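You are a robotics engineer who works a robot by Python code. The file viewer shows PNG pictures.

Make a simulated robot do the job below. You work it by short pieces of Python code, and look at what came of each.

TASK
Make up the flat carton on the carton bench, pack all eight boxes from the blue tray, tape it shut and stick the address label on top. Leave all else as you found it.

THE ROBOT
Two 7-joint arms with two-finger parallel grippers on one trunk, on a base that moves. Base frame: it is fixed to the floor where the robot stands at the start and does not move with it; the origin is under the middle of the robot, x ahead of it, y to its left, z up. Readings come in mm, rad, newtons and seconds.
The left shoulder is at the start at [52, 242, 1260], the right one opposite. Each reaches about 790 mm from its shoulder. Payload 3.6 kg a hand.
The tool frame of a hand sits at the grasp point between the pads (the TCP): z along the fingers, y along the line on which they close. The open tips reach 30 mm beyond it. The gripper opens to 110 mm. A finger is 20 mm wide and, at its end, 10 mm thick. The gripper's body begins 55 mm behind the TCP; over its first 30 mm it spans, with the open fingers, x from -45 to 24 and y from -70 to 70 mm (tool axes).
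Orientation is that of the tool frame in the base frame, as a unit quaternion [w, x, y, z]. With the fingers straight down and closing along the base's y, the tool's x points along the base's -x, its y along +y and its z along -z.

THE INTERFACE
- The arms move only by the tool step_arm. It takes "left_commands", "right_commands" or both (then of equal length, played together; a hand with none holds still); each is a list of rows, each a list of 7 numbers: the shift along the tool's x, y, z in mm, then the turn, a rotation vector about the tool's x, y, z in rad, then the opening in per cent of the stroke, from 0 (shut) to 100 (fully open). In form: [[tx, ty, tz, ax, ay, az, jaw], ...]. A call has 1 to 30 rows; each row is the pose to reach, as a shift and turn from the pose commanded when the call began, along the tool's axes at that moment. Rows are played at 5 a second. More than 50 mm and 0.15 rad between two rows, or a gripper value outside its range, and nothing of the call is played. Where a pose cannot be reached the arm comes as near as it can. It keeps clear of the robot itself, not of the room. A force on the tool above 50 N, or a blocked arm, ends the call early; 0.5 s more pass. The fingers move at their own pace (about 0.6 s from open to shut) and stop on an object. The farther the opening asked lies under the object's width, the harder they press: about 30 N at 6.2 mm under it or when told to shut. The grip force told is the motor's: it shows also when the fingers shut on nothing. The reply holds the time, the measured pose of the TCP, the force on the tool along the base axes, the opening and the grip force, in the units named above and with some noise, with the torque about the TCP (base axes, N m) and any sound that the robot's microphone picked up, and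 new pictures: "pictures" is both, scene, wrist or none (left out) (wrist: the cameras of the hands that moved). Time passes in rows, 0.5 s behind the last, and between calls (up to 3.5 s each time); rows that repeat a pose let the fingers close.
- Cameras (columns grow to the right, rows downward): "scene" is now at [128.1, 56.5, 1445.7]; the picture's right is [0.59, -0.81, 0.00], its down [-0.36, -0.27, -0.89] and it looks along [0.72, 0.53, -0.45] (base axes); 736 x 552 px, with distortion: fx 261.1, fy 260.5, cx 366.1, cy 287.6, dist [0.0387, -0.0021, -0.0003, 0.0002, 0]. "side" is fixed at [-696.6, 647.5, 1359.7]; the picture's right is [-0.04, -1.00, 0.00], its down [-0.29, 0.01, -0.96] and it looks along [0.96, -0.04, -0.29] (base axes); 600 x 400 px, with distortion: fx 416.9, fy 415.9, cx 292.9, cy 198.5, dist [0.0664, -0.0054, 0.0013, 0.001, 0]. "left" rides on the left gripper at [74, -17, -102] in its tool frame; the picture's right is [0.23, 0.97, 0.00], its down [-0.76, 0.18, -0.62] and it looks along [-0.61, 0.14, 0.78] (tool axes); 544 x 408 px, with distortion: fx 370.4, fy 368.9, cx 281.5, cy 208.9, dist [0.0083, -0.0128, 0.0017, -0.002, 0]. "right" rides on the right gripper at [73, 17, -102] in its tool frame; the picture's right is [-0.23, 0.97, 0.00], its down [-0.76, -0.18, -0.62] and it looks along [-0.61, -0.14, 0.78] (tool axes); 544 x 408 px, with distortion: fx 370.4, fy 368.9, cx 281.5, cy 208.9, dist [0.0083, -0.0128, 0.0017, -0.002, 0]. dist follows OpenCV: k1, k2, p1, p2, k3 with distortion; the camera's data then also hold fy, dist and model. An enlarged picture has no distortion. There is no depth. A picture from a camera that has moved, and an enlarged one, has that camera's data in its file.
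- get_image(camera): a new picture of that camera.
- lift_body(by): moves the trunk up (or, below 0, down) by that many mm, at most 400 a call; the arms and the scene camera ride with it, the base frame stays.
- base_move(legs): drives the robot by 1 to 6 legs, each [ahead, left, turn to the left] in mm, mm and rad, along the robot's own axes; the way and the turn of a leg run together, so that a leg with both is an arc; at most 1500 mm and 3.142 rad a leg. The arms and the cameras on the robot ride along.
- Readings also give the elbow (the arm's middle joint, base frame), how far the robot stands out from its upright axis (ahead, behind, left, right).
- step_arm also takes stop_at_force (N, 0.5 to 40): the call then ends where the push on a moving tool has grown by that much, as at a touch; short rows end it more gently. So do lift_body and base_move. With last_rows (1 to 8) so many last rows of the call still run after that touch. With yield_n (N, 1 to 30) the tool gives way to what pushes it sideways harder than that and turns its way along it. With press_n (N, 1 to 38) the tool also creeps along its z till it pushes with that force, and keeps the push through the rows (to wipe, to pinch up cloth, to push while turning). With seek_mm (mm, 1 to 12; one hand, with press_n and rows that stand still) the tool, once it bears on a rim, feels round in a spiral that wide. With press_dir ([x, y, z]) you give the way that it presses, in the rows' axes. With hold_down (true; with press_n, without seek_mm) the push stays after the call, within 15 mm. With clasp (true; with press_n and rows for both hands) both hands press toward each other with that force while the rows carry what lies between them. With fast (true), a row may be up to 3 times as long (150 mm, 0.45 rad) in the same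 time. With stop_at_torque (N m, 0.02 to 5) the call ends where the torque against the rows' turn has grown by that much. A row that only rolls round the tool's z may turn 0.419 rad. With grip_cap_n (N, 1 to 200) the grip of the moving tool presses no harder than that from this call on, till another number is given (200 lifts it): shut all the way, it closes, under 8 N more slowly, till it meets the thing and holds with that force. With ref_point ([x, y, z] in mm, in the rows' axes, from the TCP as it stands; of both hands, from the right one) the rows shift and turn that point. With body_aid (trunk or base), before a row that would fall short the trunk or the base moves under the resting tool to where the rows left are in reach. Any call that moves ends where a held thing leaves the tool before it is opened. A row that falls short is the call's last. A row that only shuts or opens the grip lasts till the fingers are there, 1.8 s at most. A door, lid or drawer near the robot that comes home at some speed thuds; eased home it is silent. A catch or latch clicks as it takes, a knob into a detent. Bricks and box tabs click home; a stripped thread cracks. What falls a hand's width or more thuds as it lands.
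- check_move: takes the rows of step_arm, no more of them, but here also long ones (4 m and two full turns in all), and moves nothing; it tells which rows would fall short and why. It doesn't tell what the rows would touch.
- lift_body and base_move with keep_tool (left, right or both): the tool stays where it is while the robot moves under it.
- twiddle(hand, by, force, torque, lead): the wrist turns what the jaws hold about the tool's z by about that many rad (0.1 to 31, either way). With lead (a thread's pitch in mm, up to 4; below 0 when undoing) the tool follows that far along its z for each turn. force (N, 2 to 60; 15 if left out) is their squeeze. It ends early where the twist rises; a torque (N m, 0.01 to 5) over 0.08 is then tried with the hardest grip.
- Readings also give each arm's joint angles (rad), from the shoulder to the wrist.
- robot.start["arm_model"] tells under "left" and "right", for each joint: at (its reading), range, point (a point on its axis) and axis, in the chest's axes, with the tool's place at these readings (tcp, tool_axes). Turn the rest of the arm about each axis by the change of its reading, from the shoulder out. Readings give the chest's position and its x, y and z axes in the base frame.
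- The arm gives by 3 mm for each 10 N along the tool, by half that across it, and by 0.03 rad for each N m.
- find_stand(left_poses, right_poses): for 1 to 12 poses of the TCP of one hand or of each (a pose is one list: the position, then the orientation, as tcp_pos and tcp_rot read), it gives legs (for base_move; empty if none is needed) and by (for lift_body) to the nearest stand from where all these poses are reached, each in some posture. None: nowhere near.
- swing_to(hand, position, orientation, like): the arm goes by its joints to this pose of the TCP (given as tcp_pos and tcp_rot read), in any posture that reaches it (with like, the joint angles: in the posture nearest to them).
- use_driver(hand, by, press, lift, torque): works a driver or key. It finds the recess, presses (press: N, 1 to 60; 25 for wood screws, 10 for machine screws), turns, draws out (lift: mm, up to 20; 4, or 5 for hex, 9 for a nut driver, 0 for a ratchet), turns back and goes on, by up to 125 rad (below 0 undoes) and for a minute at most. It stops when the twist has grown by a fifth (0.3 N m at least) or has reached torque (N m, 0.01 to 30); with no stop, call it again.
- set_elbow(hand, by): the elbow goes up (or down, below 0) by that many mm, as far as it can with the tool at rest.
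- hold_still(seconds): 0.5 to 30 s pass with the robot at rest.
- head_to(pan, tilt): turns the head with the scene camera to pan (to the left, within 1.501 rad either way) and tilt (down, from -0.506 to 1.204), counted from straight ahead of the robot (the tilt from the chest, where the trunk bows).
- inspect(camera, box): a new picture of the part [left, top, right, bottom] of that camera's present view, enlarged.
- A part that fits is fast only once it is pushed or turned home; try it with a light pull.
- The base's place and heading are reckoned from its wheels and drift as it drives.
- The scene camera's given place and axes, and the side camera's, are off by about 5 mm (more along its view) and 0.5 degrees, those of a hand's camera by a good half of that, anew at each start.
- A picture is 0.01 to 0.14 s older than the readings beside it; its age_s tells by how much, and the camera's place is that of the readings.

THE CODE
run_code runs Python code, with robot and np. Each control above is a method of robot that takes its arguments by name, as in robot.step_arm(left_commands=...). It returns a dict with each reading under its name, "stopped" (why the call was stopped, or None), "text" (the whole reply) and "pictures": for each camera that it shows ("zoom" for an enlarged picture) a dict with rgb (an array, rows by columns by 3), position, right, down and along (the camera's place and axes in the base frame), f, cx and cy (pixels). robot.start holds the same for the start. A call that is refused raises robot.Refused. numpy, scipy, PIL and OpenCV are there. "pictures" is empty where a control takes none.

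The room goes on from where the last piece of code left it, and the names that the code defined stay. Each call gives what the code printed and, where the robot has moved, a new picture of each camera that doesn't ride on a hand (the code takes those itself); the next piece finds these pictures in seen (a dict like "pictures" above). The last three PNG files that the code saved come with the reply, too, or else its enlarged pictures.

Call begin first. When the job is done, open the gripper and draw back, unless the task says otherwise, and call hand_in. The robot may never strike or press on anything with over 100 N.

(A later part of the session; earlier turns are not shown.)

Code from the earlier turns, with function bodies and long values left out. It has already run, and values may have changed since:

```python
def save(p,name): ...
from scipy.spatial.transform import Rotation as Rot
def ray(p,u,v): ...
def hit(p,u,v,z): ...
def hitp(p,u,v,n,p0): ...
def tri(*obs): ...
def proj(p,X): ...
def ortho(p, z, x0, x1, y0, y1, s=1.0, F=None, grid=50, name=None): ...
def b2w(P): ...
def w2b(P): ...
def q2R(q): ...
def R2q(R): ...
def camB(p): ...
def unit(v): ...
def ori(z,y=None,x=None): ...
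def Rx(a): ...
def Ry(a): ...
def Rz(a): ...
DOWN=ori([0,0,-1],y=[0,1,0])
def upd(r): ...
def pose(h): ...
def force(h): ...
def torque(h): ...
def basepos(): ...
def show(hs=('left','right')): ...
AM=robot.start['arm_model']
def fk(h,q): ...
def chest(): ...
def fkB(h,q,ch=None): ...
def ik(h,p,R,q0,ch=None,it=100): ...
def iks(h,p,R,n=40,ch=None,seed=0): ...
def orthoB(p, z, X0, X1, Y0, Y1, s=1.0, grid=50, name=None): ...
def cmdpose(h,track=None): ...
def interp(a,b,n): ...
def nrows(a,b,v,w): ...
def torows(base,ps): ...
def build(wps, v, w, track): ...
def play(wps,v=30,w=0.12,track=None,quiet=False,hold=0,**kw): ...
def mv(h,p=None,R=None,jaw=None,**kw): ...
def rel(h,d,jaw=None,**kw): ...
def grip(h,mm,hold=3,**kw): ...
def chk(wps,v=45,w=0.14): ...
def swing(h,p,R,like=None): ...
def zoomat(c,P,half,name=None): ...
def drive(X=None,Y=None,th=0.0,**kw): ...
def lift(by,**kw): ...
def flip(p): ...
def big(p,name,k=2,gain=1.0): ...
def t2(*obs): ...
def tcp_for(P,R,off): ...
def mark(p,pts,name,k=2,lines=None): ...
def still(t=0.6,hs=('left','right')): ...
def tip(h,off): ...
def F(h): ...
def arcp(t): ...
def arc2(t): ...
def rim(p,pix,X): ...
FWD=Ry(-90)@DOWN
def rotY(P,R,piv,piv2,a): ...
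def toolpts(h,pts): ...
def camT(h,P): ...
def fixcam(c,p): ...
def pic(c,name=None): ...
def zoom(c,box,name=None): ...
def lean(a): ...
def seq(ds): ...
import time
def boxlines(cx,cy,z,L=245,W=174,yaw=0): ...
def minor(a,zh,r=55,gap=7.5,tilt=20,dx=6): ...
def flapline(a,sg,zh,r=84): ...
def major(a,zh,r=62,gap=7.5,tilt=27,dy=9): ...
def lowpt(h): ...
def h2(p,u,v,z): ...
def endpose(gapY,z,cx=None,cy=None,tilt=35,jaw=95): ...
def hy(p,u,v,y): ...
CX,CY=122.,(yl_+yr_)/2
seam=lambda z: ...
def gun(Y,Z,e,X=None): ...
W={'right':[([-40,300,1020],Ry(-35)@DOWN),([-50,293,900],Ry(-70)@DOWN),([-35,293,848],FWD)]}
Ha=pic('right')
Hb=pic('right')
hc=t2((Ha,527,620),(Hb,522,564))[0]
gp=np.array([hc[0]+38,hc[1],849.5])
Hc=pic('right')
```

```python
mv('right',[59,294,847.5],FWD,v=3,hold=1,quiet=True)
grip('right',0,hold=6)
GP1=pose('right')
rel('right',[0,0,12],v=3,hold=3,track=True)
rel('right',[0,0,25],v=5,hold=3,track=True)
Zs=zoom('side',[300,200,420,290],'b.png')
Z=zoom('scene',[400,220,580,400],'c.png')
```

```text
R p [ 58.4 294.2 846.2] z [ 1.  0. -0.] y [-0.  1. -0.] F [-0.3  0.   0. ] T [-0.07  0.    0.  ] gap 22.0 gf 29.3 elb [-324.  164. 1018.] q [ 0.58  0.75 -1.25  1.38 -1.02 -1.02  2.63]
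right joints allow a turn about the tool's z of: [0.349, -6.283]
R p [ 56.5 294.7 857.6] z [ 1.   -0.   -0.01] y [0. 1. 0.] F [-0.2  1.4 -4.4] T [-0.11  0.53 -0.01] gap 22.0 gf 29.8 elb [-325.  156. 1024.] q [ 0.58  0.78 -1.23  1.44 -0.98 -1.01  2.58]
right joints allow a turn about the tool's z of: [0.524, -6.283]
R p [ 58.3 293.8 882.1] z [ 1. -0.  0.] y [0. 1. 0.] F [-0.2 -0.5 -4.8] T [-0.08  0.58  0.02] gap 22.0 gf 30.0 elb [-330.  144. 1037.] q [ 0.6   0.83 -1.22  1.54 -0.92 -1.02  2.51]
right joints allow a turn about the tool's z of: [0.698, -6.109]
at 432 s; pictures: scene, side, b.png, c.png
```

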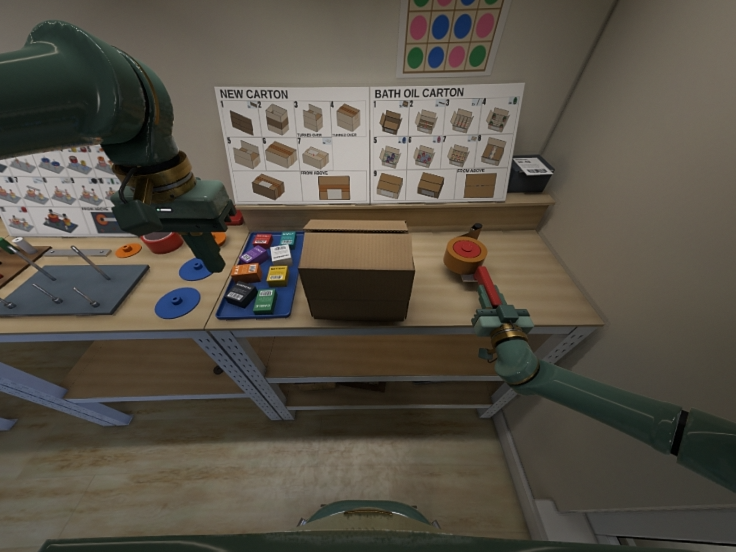

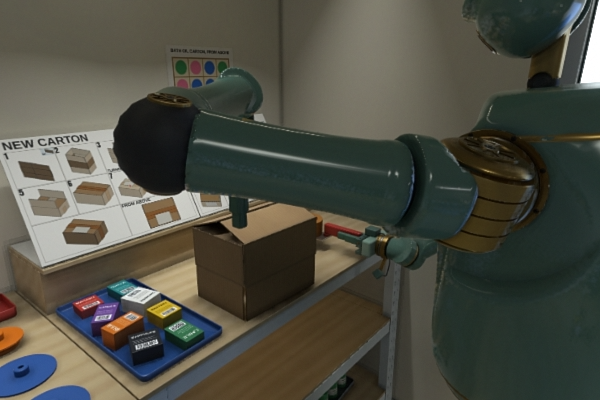

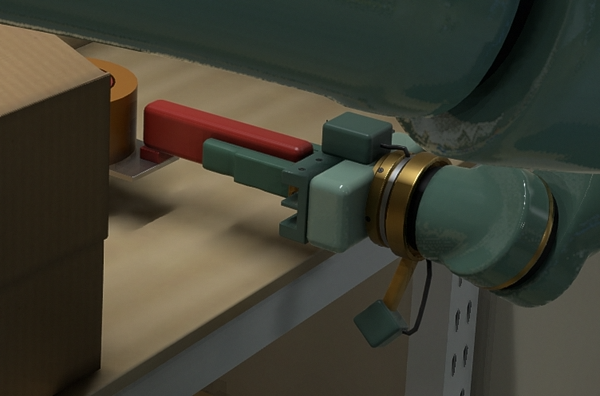

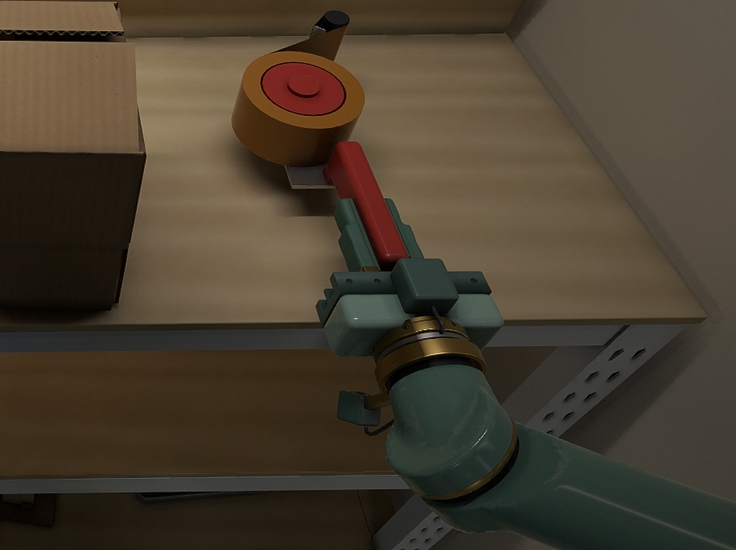

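```python
lift(190);show()
W={'right':[([30,320,1130],Ry(-60)@DOWN),([30,340,1200],Ry(-25)@DOWN),([20,350,1230],DOWN)]}
chk(W);play(W,v=15,w=0.08,hold=2)
Hc=pic('right');big(Hc,'a.png')
print(chest(),basepos())
Z=zoomat('scene',[20,330,1040],110,'b.png')
```

```text
chest [-489.86  600.17 1425.3 ] None
L p [ -59.1  830.9 1318. ] z [ 0. -0. -1.] y [ 0.  1. -0.] F [0.6 0.5 0.3] T [-0.02  0.02 -0.01] gap 0.0 gf 23.4 elb [-248. 1051. 1503.] q [ 1.96  0.84 -1.8   1.81  2.43 -1.89  1.56]
R p [  58.5  293.4 1071.5] z [ 1. -0.  0.] y [0. 1. 0.] F [ 0.1 -0.4 -5.1] T [-0.12  0.58  0.01] gap 22.0 gf 29.8 elb [-390.  208. 1163.] q [ 0.24  0.56 -0.59  1.41 -1.36 -0.52  2.28]
every row is in reach
R p [  18.4  349.1 1230.7] z [-0. -0. -1.] y [-0.  1. -0.] F [-0.2 -0.4 -3.7] T [-0.12 -0.    0.  ] gap 22.0 gf 30.2 elb [-216.  198. 1355.] q [ 1.26  0.61 -1.06  1.42  2.12 -2.34  1.54]
right joints allow a turn about the tool's z of: [1.571, -4.712]
(array([-490.35,  600.26, 1426.6 ]), array([[ 1.  ,  0.01,  0.02],
       [-0.01,  1.  , -0.  ],
       [-0.02,  0.  ,  1.  ]])) [-494.42  599.35   -0.01]
at 440 s; pictures: scene, side, a.png, b.png
```

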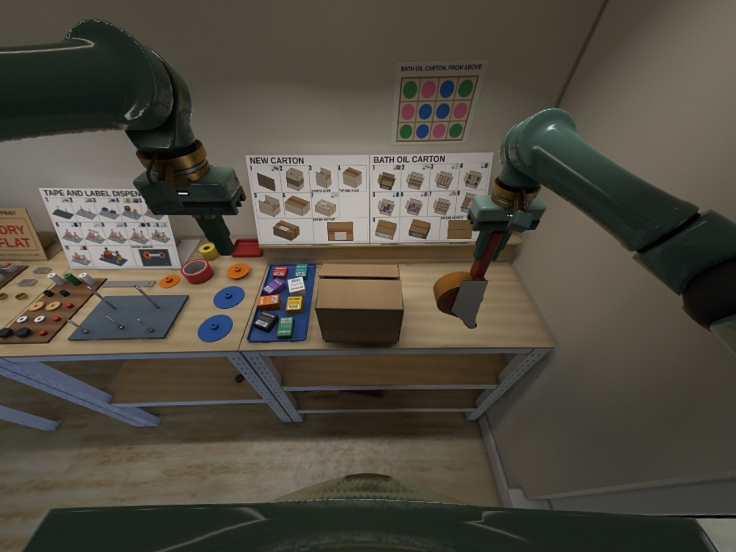

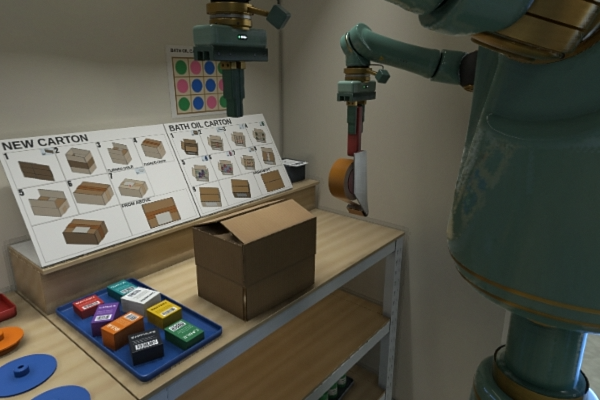

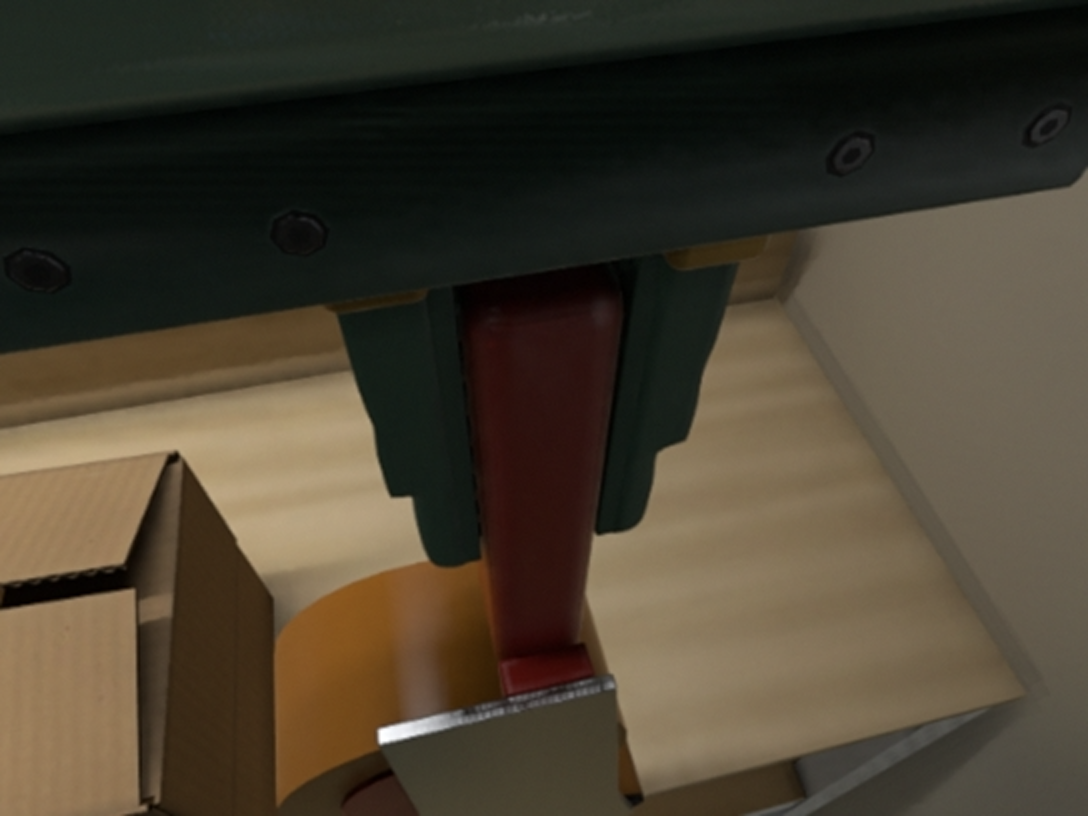

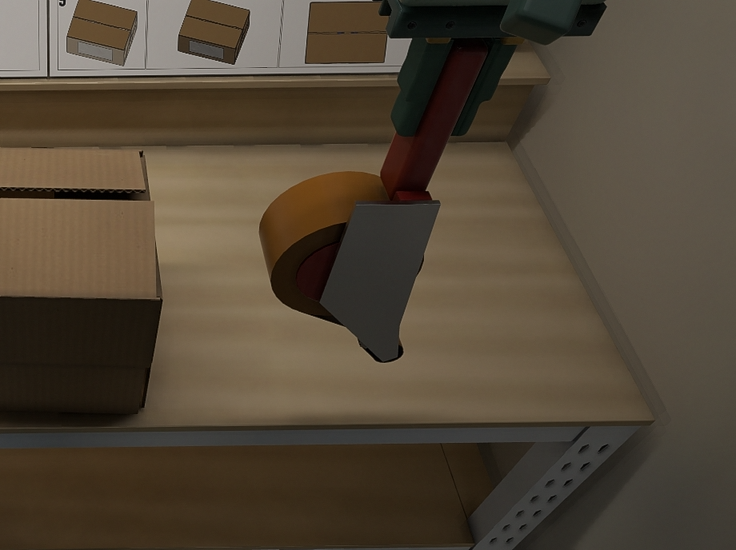

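```python
OG=np.array([-3.,-33.,256.])
def chest_at(X,Y,th,z):
    pit=np.interp(z,[1136,1262,1426,1600],[0.2,0.089,0.02,0.0]);dx=np.interp(z,[1136,1247,1426,1600],[70,35,4,0])
    Q=Rz(np.degrees(th));return np.array([X,Y,0])+Q@np.array([dx,0,z]),Q@Ry(np.degrees(pit))
def ikc(h,p,R,q0,ch,it=40):
    q=np.array(q0,float);lim=np.array(AM[h]['range']);mid=lim.mean(1);hw=(lim[:,1]-lim[:,0])/2
    for k in range(it):
        pp,RR,pts,axs=fkB(h,q,ch)
        e=np.r_[(p-pp)/200,Rot.from_matrix(R@RR.T).as_rotvec()]
        J=np.vstack([np.cross(axs,pp-pts).T/200,axs.T]);Jp=J.T@np.linalg.inv(J@J.T+0.002*np.eye(6))
        g=-((q-mid)/hw)**5*(0.25 if k<it-8 else 0)
        dq=Jp@e+(np.eye(7)-Jp@J)@g;dq*=min(1,0.4/max(1e-9,np.abs(dq).max()))
        q=np.clip(q+dq,lim[:,0],lim[:,1])
    return q,np.linalg.norm(e),pts,float(np.minimum(q-lim[:,0],lim[:,1]-q).min())
def lhold(X,Y,Z,pitch=78,yaw=0):
    R_=Rz(yaw)@Ry(-pitch)@DOWN;return tcp_for([X,Y,Z],R_,[10,0,30]),R_
def evalstand(X,Y,th,z,zt):
    ch=chest_at(X,Y,th,z);q=np.array([1.6,0.5,-1.6,1.4,2.1,-1.9,1.5]);mr=[];ey=9999
    for Yg,Zg,e in ((757,zt-50,88),(757,zt+12,88),(620,zt+12,110),(490,zt+12,125),(485,zt-50,140)):
        q,err,pts,m=ikc('right',*gun(Yg,Zg,e),q,ch,24);mr.append(m if err<0.01 else -err);ey=min(ey,pts[3][1])
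    q=np.array([1.2,0.5,-2.0,1.9,0.3,-1.9,2.6]);ml=[]
    for P in (lhold(CX+12,570,zt),lhold(CX-62,620,zt,60)):
        q,err,pts,m=ikc('left',*P,q,ch,24);ml.append(m if err<0.01 else -err)
    return mr,ml,ey
t=time.time();res=[]
for X in (-340,-390):
  for Y in (680,730,780):
    for th in (0,0.3):
      for z in (1380,1450):
        mr,ml,ey=evalstand(X,Y,th,z,1008);res.append((min(mr+ml),X,Y,th,z,np.round(mr,2),np.round(ml,2),round(ey)))
for a in sorted(res,key=lambda a:-a[0])[:12]: print(a)
print(time.time()-t)
```

```text
(0.1080406744020948, -340, 680, 0, 1380, array([0.13, 0.11, 0.53, 0.3 , 0.22]), array([0.25, 0.4 ]), 171)
(0.10230902896886634, -340, 680, 0, 1450, array([0.1 , 0.11, 0.72, 0.45, 0.37]), array([0.13, 0.39]), 179)
(0.05871369079694305, -340, 730, 0, 1380, array([0.32, 0.31, 0.48, 0.22, 0.15]), array([0.06, 0.25]), 213)
(np.float64(-0.05200666415980535), -390, 730, 0, 1380, array([0.2 , 0.18, 0.5 , 0.25, 0.29]), array([-0.05,  0.24]), 246)
(np.float64(-0.13861949568130044), -340, 680, 0.3, 1380, array([ 0.56,  0.4 ,  0.48,  0.22, -0.14]), array([0.  , 0.24]), 157)
(np.float64(-0.4013619453133119), -390, 780, 0, 1380, array([ 0.4 ,  0.38,  0.44,  0.19, -0.07]), array([-0.4,  0.1]), 295)
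(np.float64(-0.4038028656526304), -390, 680, 0.3, 1380, array([ 0.54,  0.44,  0.51,  0.22, -0.17]), array([-0.4 ,  0.19]), 174)
(np.float64(-0.41255398933991844), -390, 680, 0, 1380, array([-0.27, -0.41,  0.56,  0.33,  0.31]), array([0.21, 0.4 ]), 205)
(np.float64(-0.4628080522413043), -390, 680, 0, 1450, array([-0.46, -0.44,  0.74,  0.49,  0.53]), array([0.  , 0.37]), 218)
(np.float64(-0.5147043270396995), -340, 680, 0.3, 1450, array([ 0.57,  0.58,  0.49,  0.32, -0.24]), array([-0.51,  0.22]), 159)
(np.float64(-0.536202019233267), -390, 730, 0.3, 1380, array([ 0.58,  0.42,  0.46,  0.14, -0.28]), array([-0.54,  0.03]), 219)
(np.float64(-0.5501456303142898), -340, 730, 0, 1450, array([0.3 , 0.31, 0.67, 0.36, 0.33]), array([-0.55,  0.24]), 221)
2.8945202827453613
at 440 s; pictures: none, as the robot has not moved
```

```python
def evalstand(X,Y,th,z,zt,yaw):
    ch=chest_at(X,Y,th,z);q=np.array([1.6,0.5,-1.6,1.4,2.1,-1.9,1.5]);mr=[];ey=9999
    for Yg,Zg,e in ((757,zt-50,88),(757,zt+12,88),(620,zt+12,110),(490,zt+12,125),(485,zt-50,140)):
        q,err,pts,m=ikc('right',*gun(Yg,Zg,e),q,ch,24);mr.append(m if err<0.01 else -err);ey=min(ey,pts[3][1])
    q=np.array([1.2,0.5,-2.0,1.9,0.3,-1.9,2.6]);ml=[]
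    for P in (lhold(CX+12,590,zt,78,yaw),lhold(CX-62,630,zt,55,yaw)):
        q,err,pts,m=ikc('left',*P,q,ch,24);ml.append(m if err<0.01 else -err)
    return mr,ml,ey
for zt,zs in((1008,(1400,1450,1500)),(925,(1320,1370,1420))):
  res=[]
  for X in (-335,-360):
    for Y in (700,730,760):
      for yaw in (-20,-35):
        for z in zs:
            mr,ml,ey=evalstand(X,Y,0,z,zt,yaw);res.append((round(min(mr+ml),2),X,Y,yaw,z,np.round(mr,2),np.round(ml,2),round(ey)))
  for a in sorted(res,key=lambda a:-a[0])[:6]: print(zt,a)
```

```text
1008 (0.32, -335, 760, -35, 1450, array([0.42, 0.42, 0.64, 0.32, 0.33]), array([0.33, 0.52]), 245)
1008 (0.31, -335, 730, -35, 1450, array([0.31, 0.32, 0.67, 0.36, 0.32]), array([0.44, 0.61]), 218)
1008 (0.3, -335, 730, -20, 1450, array([0.31, 0.32, 0.67, 0.36, 0.32]), array([0.3 , 0.48]), 218)
1008 (0.3, -335, 730, -35, 1500, array([0.3 , 0.31, 0.79, 0.45, 0.48]), array([0.31, 0.57]), 225)
1008 (0.26, -360, 730, -20, 1450, array([0.26, 0.27, 0.66, 0.38, 0.42]), array([0.26, 0.47]), 234)
1008 (0.26, -360, 730, -35, 1450, array([0.26, 0.27, 0.66, 0.38, 0.42]), array([0.4, 0.6]), 234)
925 (0.31, -360, 760, -35, 1370, array([0.39, 0.4 , 0.64, 0.33, 0.43]), array([0.31, 0.51]), 255)
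925 (0.3, -335, 730, -35, 1420, array([0.3 , 0.32, 0.78, 0.46, 0.48]), array([0.31, 0.57]), 223)
925 (0.29, -335, 730, -20, 1370, array([0.33, 0.33, 0.68, 0.36, 0.29]), array([0.3 , 0.48]), 212)
925 (0.29, -335, 730, -35, 1370, array([0.33, 0.33, 0.68, 0.36, 0.29]), array([0.45, 0.62]), 212)
925 (0.29, -335, 760, -35, 1370, array([0.43, 0.43, 0.65, 0.31, 0.29]), array([0.34, 0.52]), 239)
925 (0.28, -360, 730, -35, 1370, array([0.28, 0.29, 0.67, 0.38, 0.38]), array([0.41, 0.6 ]), 227)
at 440 s; pictures: none, as the robot has not moved
```

```python
lift(25)
play({'right':[([-30,330,1330],DOWN)],'left':[([-120,830,1250],Ry(-15)@DOWN,95)]},v=15,quiet=True)
drive(-350,735,th=0);show()
r=upd(robot.head_to(pan=-0.1,tilt=0.95))
RLk=Rz(-35)@Ry(-20)@DOWN
mv('left',[-10,720,1110],RLk)
La=pic('left');big(La,'a.png')
```

```text
chest [-490.74  600.98 1448.9 ] None
base [-357.01  739.89   -0.02] None
L p [  24.1  969.5 1249. ] z [ 0.25 -0.   -0.97] y [ 0.  1. -0.] F [ 0.4 -0.   0.5] T [-0.02  0.02  0.01] gap 104.3 gf 0.1 elb [-138. 1231. 1482.] q [ 1.81  1.03 -1.88  2.3   1.79 -1.59  1.79]
R p [ 115.3  466.6 1331.5] z [ 0.01  0.   -1.  ] y [0.01 1.   0.  ] F [ 0.9  0.6 -3.5] T [-0.08  0.01  0.01] gap 22.0 gf 29.7 elb [-107.  281. 1476.] q [ 1.68  0.84 -1.49  1.65  2.38 -2.13  1.54]
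L p [ -11.2  718.9 1110.1] z [ 0.28 -0.19 -0.94] y [0.58 0.82 0.  ] F [-0.  -0.1 -0.4] T [-0.04 -0.03 -0.03] gap 104.3 gf 0.0 elb [ -24. 1031. 1374.] q [ 1.36  0.26 -1.91  1.98  1.27 -1.42  1.72]
left joints allow a turn about the tool's z of: [5.236, -1.396]
at 449 s; pictures: scene, side, a.png
```

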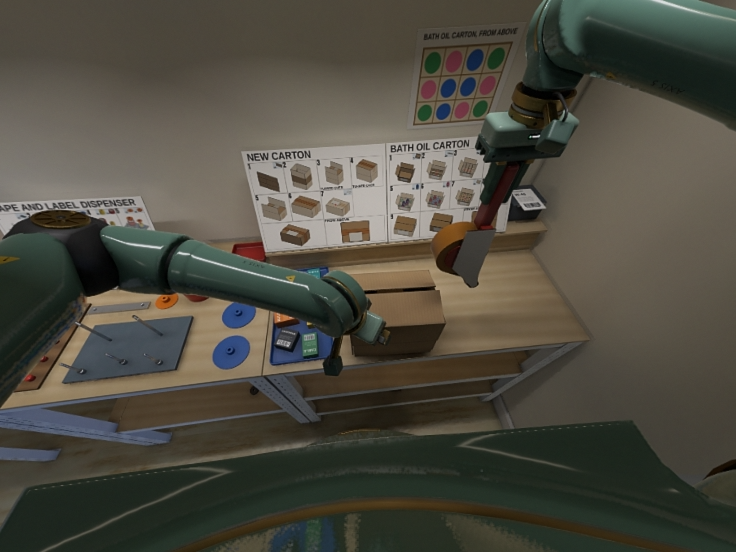

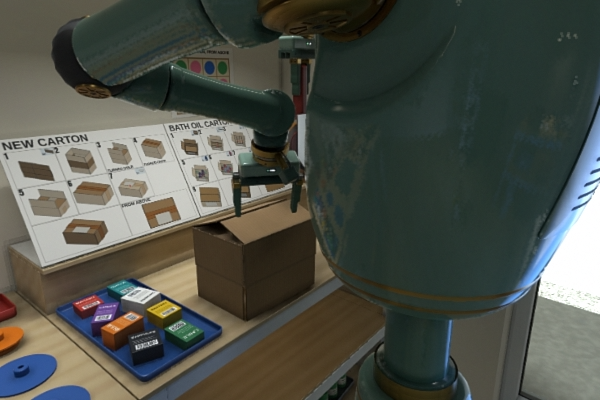

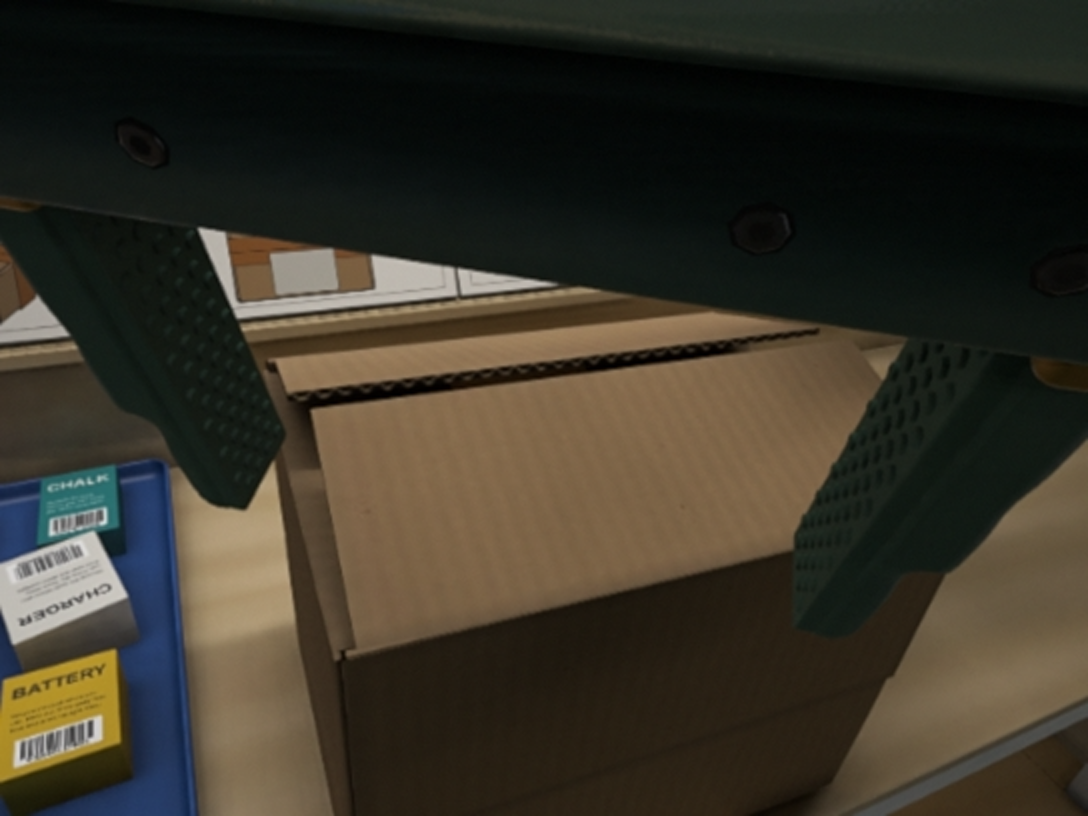

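```python
mv('left',[20,660,1210],Rz(-10)@Ry(0)@DOWN,quiet=True)
Lb=pic('left');big(Lb,'a.png')
mv('left',[-20,740,1110],Rz(-35)@Ry(-55)@DOWN,quiet=True)
mv('right',*gun(560,1085,90,X=122),v=15,hold=2)
pg=pose('right');O=pg[0]+pg[1]@OG;print(O)
Lc=zoomat('left',O,90);
def gunlines(pg,og=None):
    og=OG if og is None else og
    p,R=pg;L=[]
    for x in(-25,25):
        L.append([p+R@(og+[x,12*np.cos(t),12*np.sin(t)]) for t in np.linspace(0,2*np.pi,17)])
    L.append([p+R@(og+[x,26,-11.5]) for x in(-25,25)])
    return L
mark(Lc,None,'b.png',lines=gunlines(pg))
mv('left',[60,780,1120],Rz(-75)@Ry(-50)@DOWN,quiet=True)
Ld=zoomat('left',O,90);mark(Ld,None,'c.png',lines=gunlines(pg))
```

```text
R p [ 118.8  592.7 1340.7] z [ 0.  0. -1.] y [-0.  1.  0.] F [ 0.1  0.2 -3.7] T [-0.06  0.    0.02] gap 22.0 gf 29.7 elb [ -56.  363. 1496.] q [ 1.75  0.53 -1.55  1.57  2.41 -2.06  1.73]
right joints allow a turn about the tool's z of: [1.92, -5.236]
[ 123.03  559.72 1084.71]
at 457 s; pictures: scene, side, a.png, b.png, c.png
```

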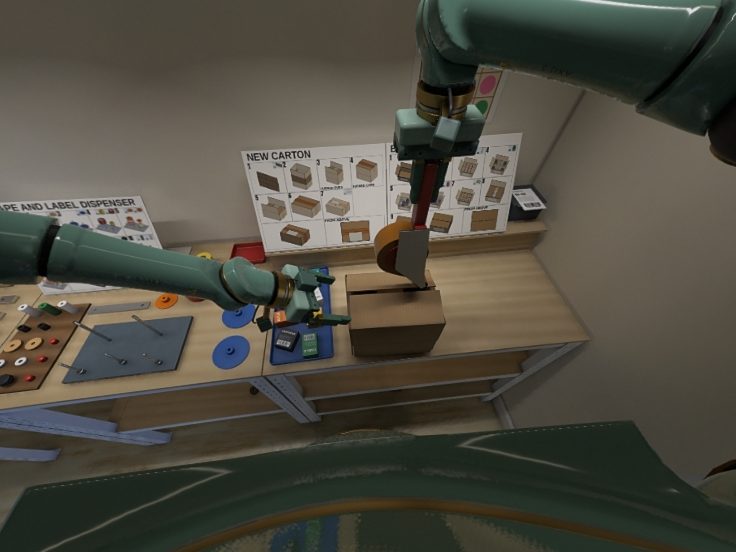

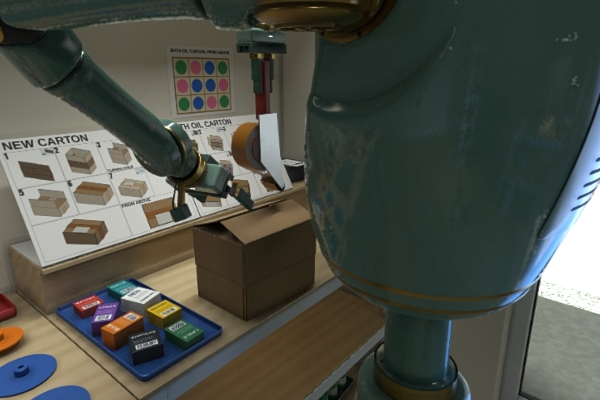

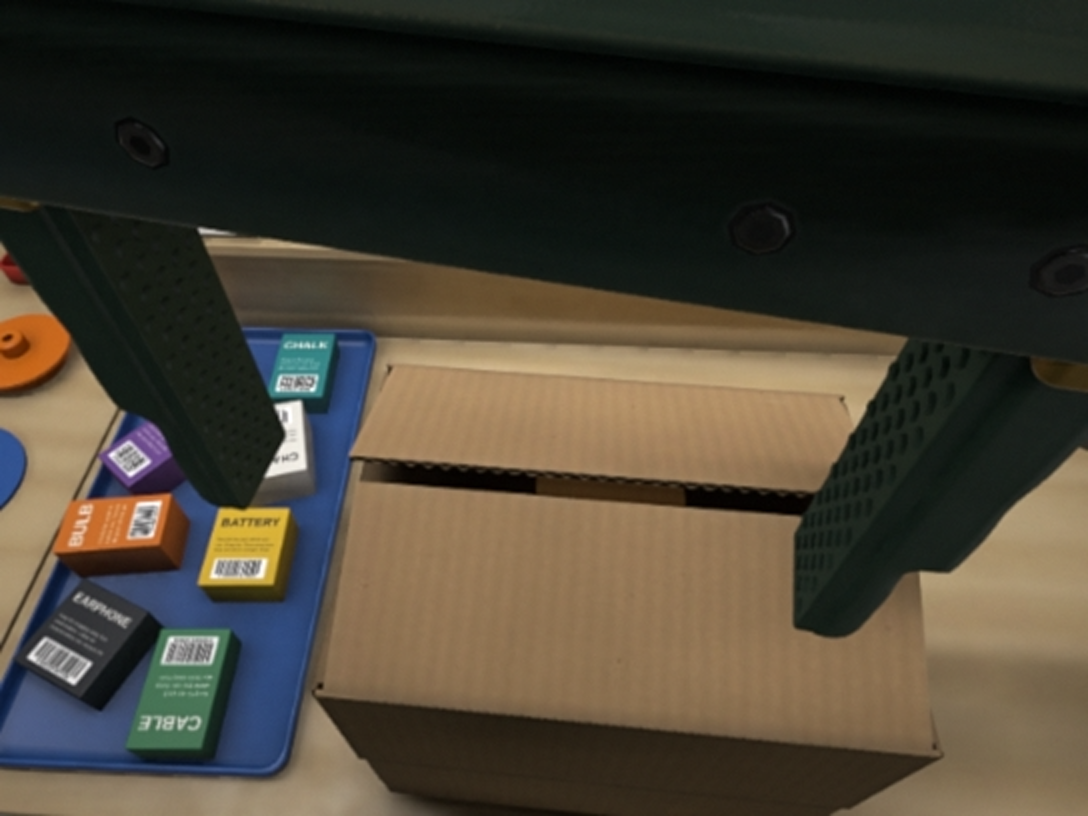

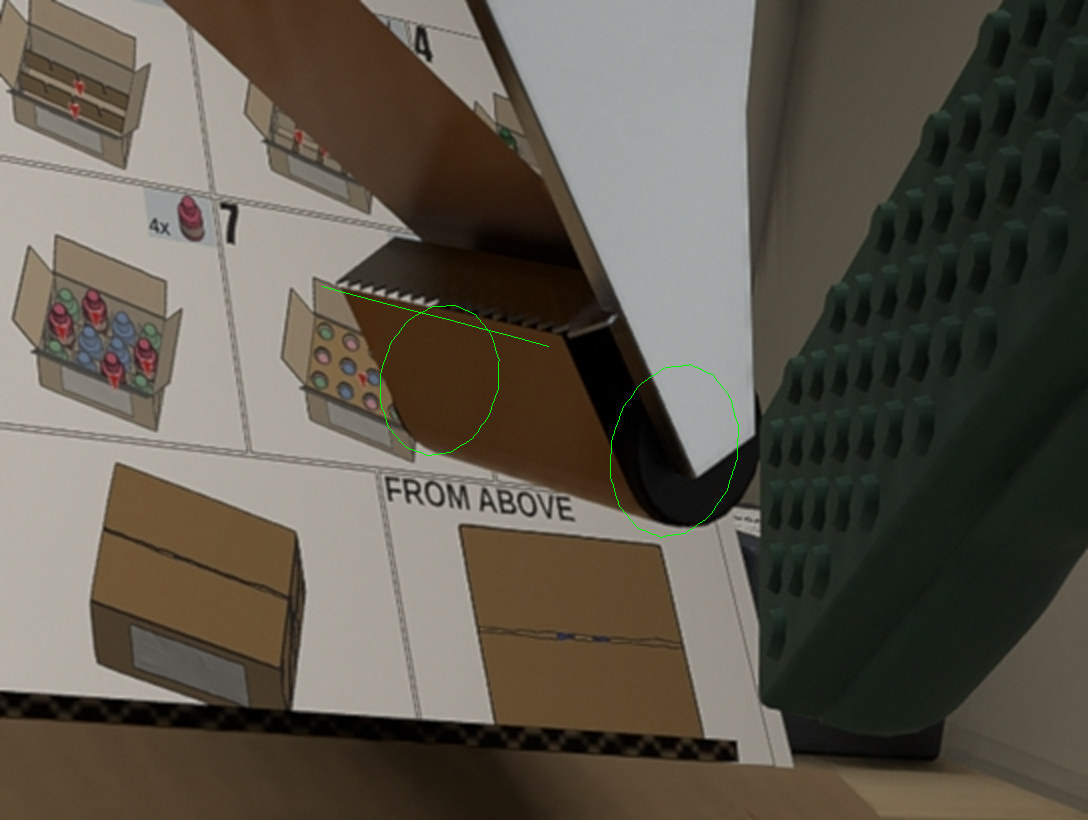

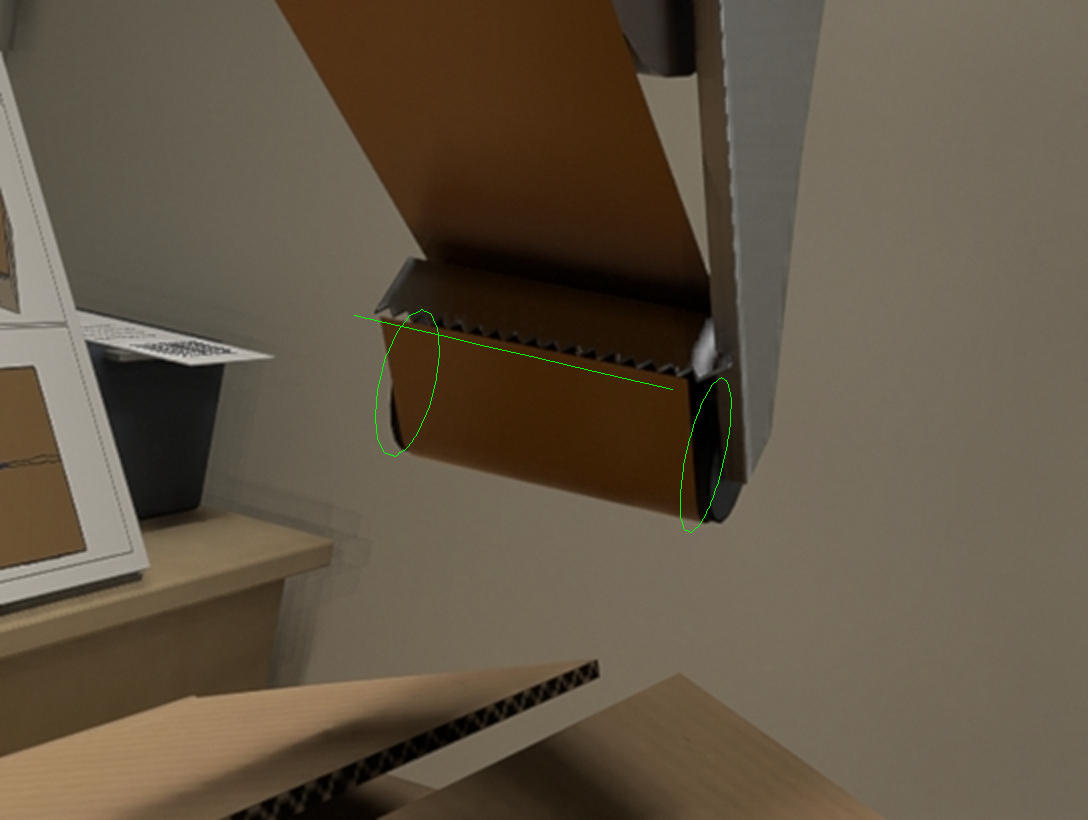

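```python
a=t2((Lc,343,290),(Ld,381,318));b=t2((Lc,566,336),(Ld,688,378));print(a,b)
for P in(a[0],b[0]): print(pg[1].T@(P-pg[0]))
print('NL',t2((La,338,657),(Lb,316,692)),'FL',t2((La,268,364),(Lb,388,368)))
print([h2(Lb,*uv,1007).round(1) for uv in[(315,694),(942,755),(388,368),(843,399)]])
print('edge L',t2((La,311,408),(Lb,345,481)),t2((La,290,394),(Lb,350,457)))
```

```text
(array([ 143.99,  584.82, 1096.62]), [0.1, 0.1]) (array([  96.28,  584.5 , 1097.91]), [0.0, 0.0])
[-24.05  -7.92 244.19]
[ 23.66  -8.18 242.69]
NL (array([  39.14,  744.01, 1006.07]), [0.4, 0.4]) FL (array([ 208.25,  743.42, 1007.25]), [0.4, 0.4])
[array([  37.8,  743.6, 1007. ]), array([  29.8,  502.8, 1007. ]), array([ 208.8,  743.9, 1007. ]), array([ 201.6,  504.2, 1007. ])]
edge L (array([ 113.23,  738.76, 1043.16]), [2.2, 2.2]) (array([ 129.72,  742.17, 1038.3 ]), [0.6, 0.6])
at 457 s; pictures: none, as the robot has not moved
```

```python
OG=np.array([0,-34.,255.])
YL,YR,XL,XR=744.5,499.5,123.3,115.7
ZTOP=1008.5
def sx(Y): return XR+(XL-XR)*(Y-YR)/(YL-YR)
def gun(Y,Z,e,X=None):
    R_=Rx(e-90)@DOWN
    return tcp_for([sx(Y) if X is None else X,Y,Z],R_,OG),R_
mv('right',*gun(520,1130,95),v=15,quiet=True)
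H1=lambda dx,z,Y=598:lhold(sx(Y)+dx,Y,z,78,-12)
W={'left':[([-20,740,1120],Rz(-35)@Ry(-55)@DOWN,50),(*H1(-60,1075),0),(*H1(22,1058),0)]}
chk({'left':W['left']+[H1(14,1008)]})
play(W,v=18,hold=1)
Lc=pic('left');big(Lc,'a.png')
Z=zoomat('scene',[120,620,1000],90,'b.png')
```

```text
every row is in reach
L p [ 116.   602.6 1074.8] z [ 0.96 -0.2  -0.21] y [ 0.21  0.98 -0.  ] F [ 1.2 -0.1 -0.6] T [ 0.    0.01 -0.03] gap 0.0 gf 23.4 elb [ -93.  897. 1254.] q [ 0.91 -0.17 -1.93  1.12 -0.01 -1.52  2.42]
left joints allow a turn about the tool's z of: [5.76, -1.047]
at 464 s; pictures: scene, side, a.png, b.png
```

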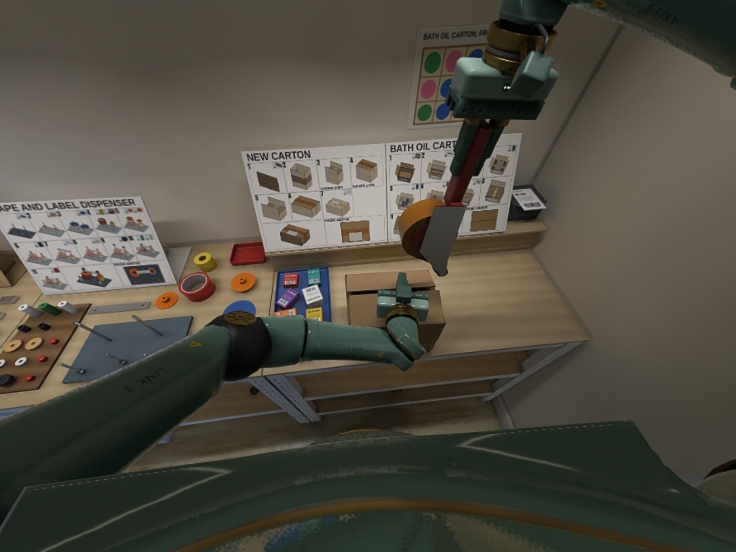

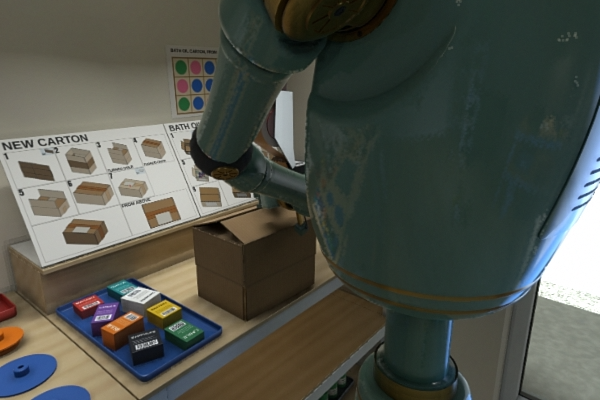

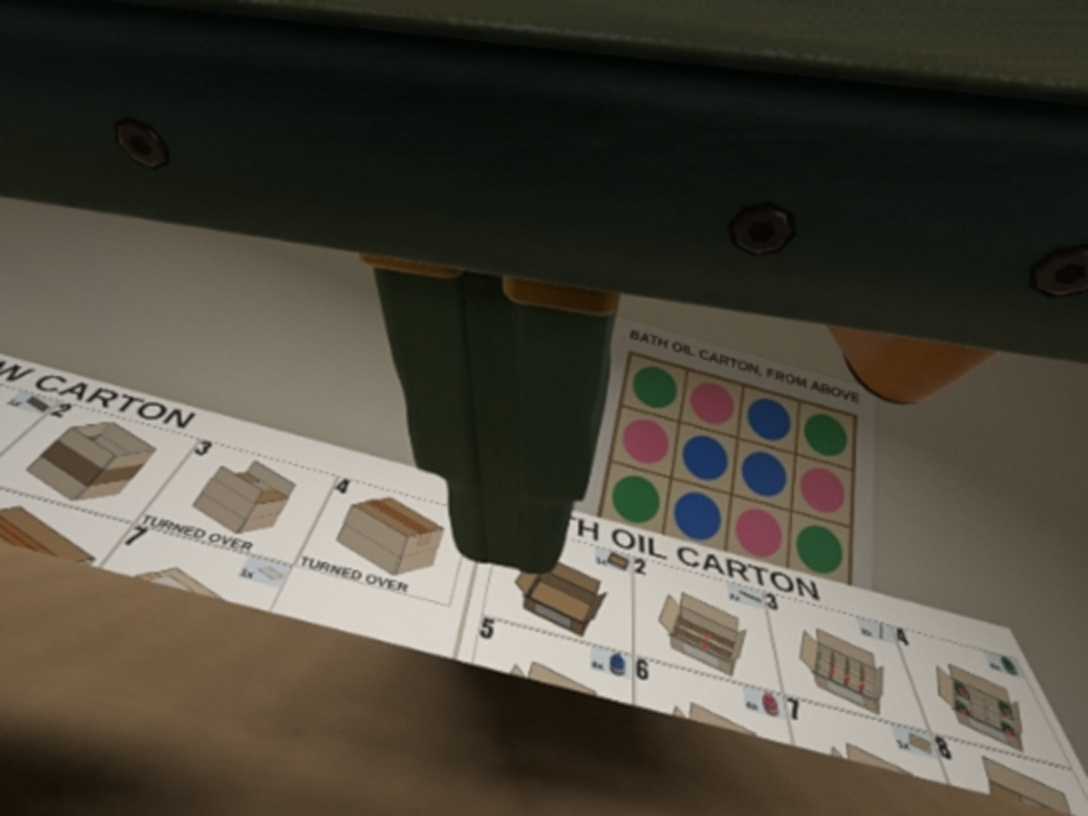

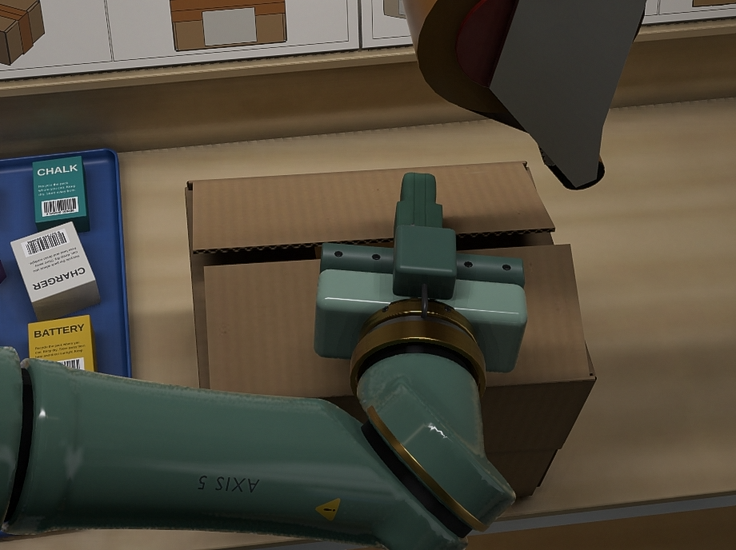

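```python
oh=[10,0,30]
mv('left',*H1(17,1042),v=6,hold=1,quiet=True)
for dx,z in((16,1032),(14,1022),(13,1014),(12,1010)):
    mv('left',*H1(dx,z),v=4,track=True,hold=2,quiet=True);print(tip('left',oh).round(1),F('left').round(1),torque('left'))
for i in range(8):
    if F('left')[2]>16: break
    rel('left',[0,0,-1.3],track=True,hold=2,quiet=True);print(tip('left',oh).round(1),F('left').round(1),torque('left'))
Lc=pic('left');big(Lc,'a.png')
Z=zoomat('scene',[120,620,1000],90,'b.png')
Z=zoom('side',[180,180,330,280],'c.png')
```

```text
[ 131.5  600.5 1031.1] [ 0.3 -0.6  1.8] [-0.02 -0.04 -0.01]
[ 128.5  601.1 1020.7] [1.4 0.2 2.9] [-0.04 -0.09  0.01]
[ 129.2  600.2 1014.4] [ 0.8 -0.2  4.1] [ 0.03 -0.11 -0.04]
[ 127.8  601.3 1010.2] [ 0.4 -0.   3.9] [ 0.02 -0.08 -0.01]
[ 127.8  601.3 1009.8] [ 1.1 -1.9  4.3] [-0.03 -0.11  0.  ]
[ 128.8  601.1 1008.4] [ 0.3 -0.4  4.6] [-0.04 -0.12 -0.05]
[ 128.9  601.3 1008.4] [0.7 0.1 8.1] [-0.04 -0.2   0.  ]
[ 128.8  601.2 1008.3] [ 0.2 -0.4 12.8] [-0.1  -0.29  0.03]
[ 127.8  600.3 1008.1] [ 1.1  0.  13.9] [-0.08 -0.36  0.01]
[ 129.4  600.  1007.2] [ 0.7  1.6 17. ] [-0.07 -0.43  0.06]
at 474 s; pictures: scene, side, a.png, b.png, c.png
```

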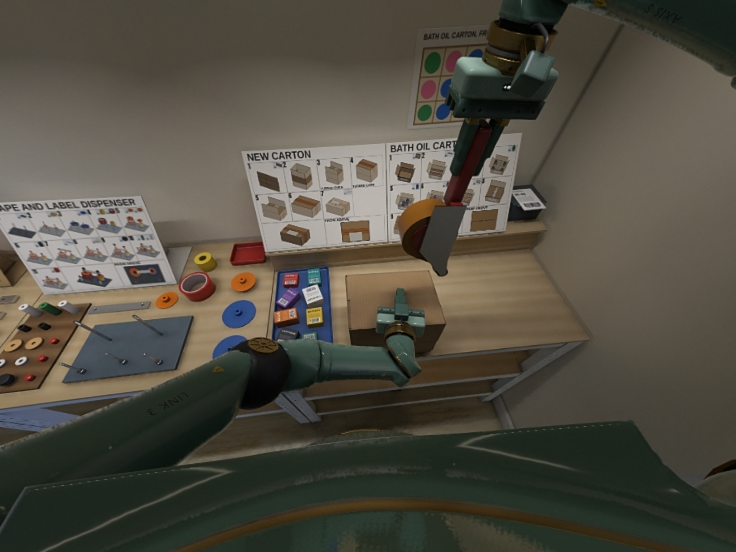

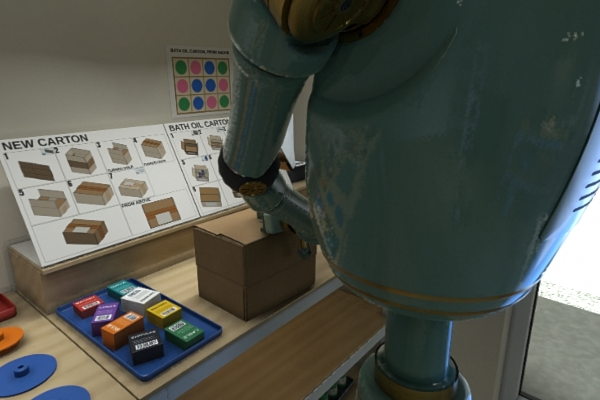

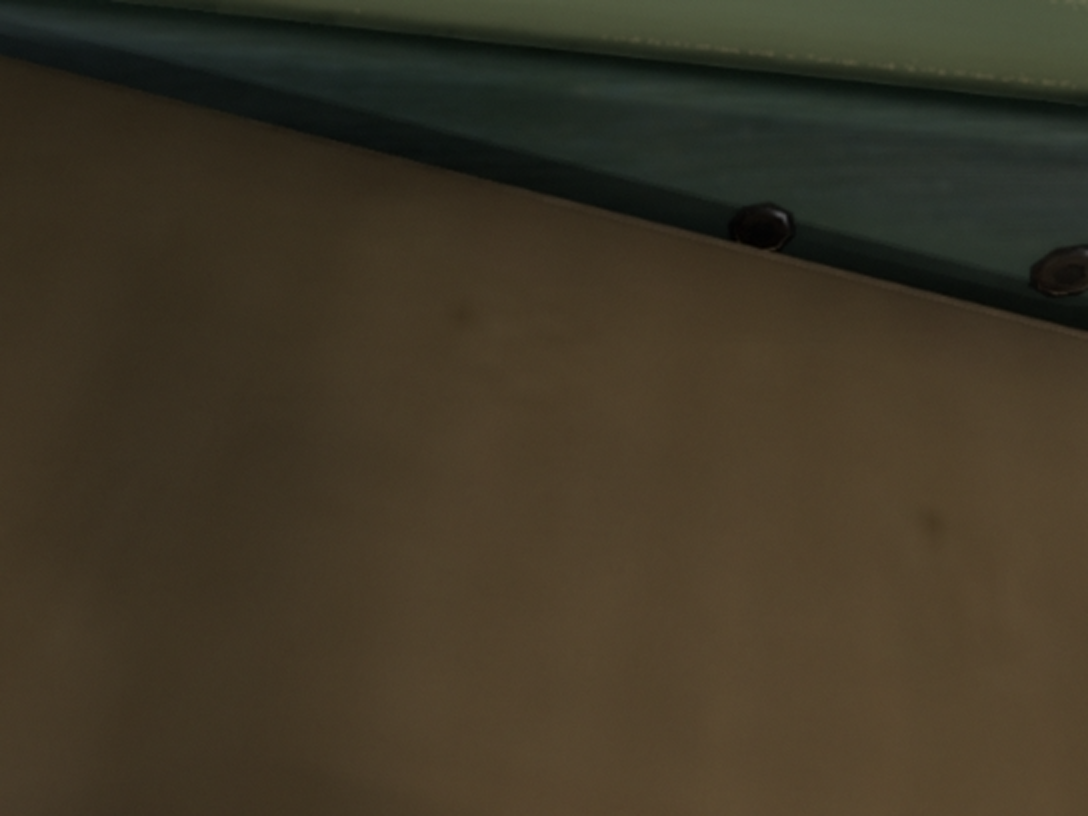

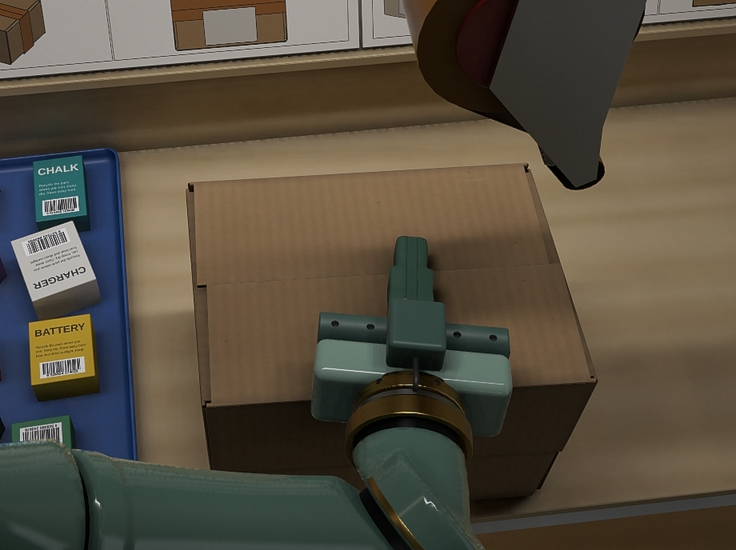

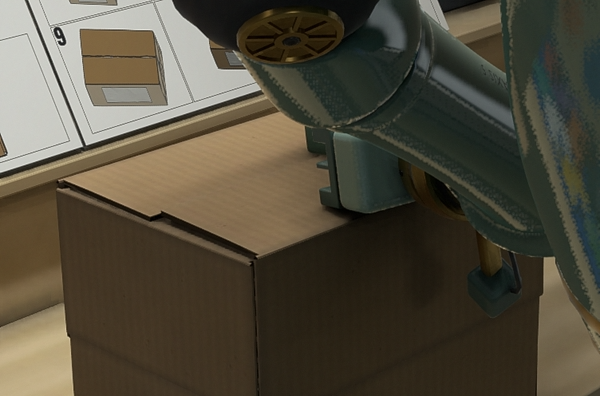

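```python
def roller():
    p,R=pose('right');return p+R@OG
W={'right':[gun(700,1130,90),gun(790,1100,88,XL),gun(775,958,86,XL)]}
run=[gun(752,958,86,XL),gun(752,1018,88,XL),gun(620,1018,105),gun(495,1018,125),gun(490,955,140),gun(470,945,105)]
chk({'right':W['right']+run})
play(W,v=18,hold=3);print(roller())
F0=F('right').copy();T0=torque('right').copy()
Z=zoomat('scene',[120,720,1000],90,'b.png')
Z=zoom('side',[150,170,300,290],'c.png')
```

```text
every row is in reach
R p [ 124.5  825.3 1210.3] z [-0.   -0.07 -1.  ] y [ 0.    1.   -0.07] F [-0.7 -0.1 -3.6] T [-0.03 -0.01  0.  ] gap 22.0 gf 30.1 elb [ -36.  599. 1429.] q [ 1.53 -0.26 -1.68  0.83  2.15 -1.86  1.67]
right joints allow a turn about the tool's z of: [1.571, -4.712]
[124.28 773.14 958.39]
at 481 s; pictures: scene, side, b.png, c.png
```

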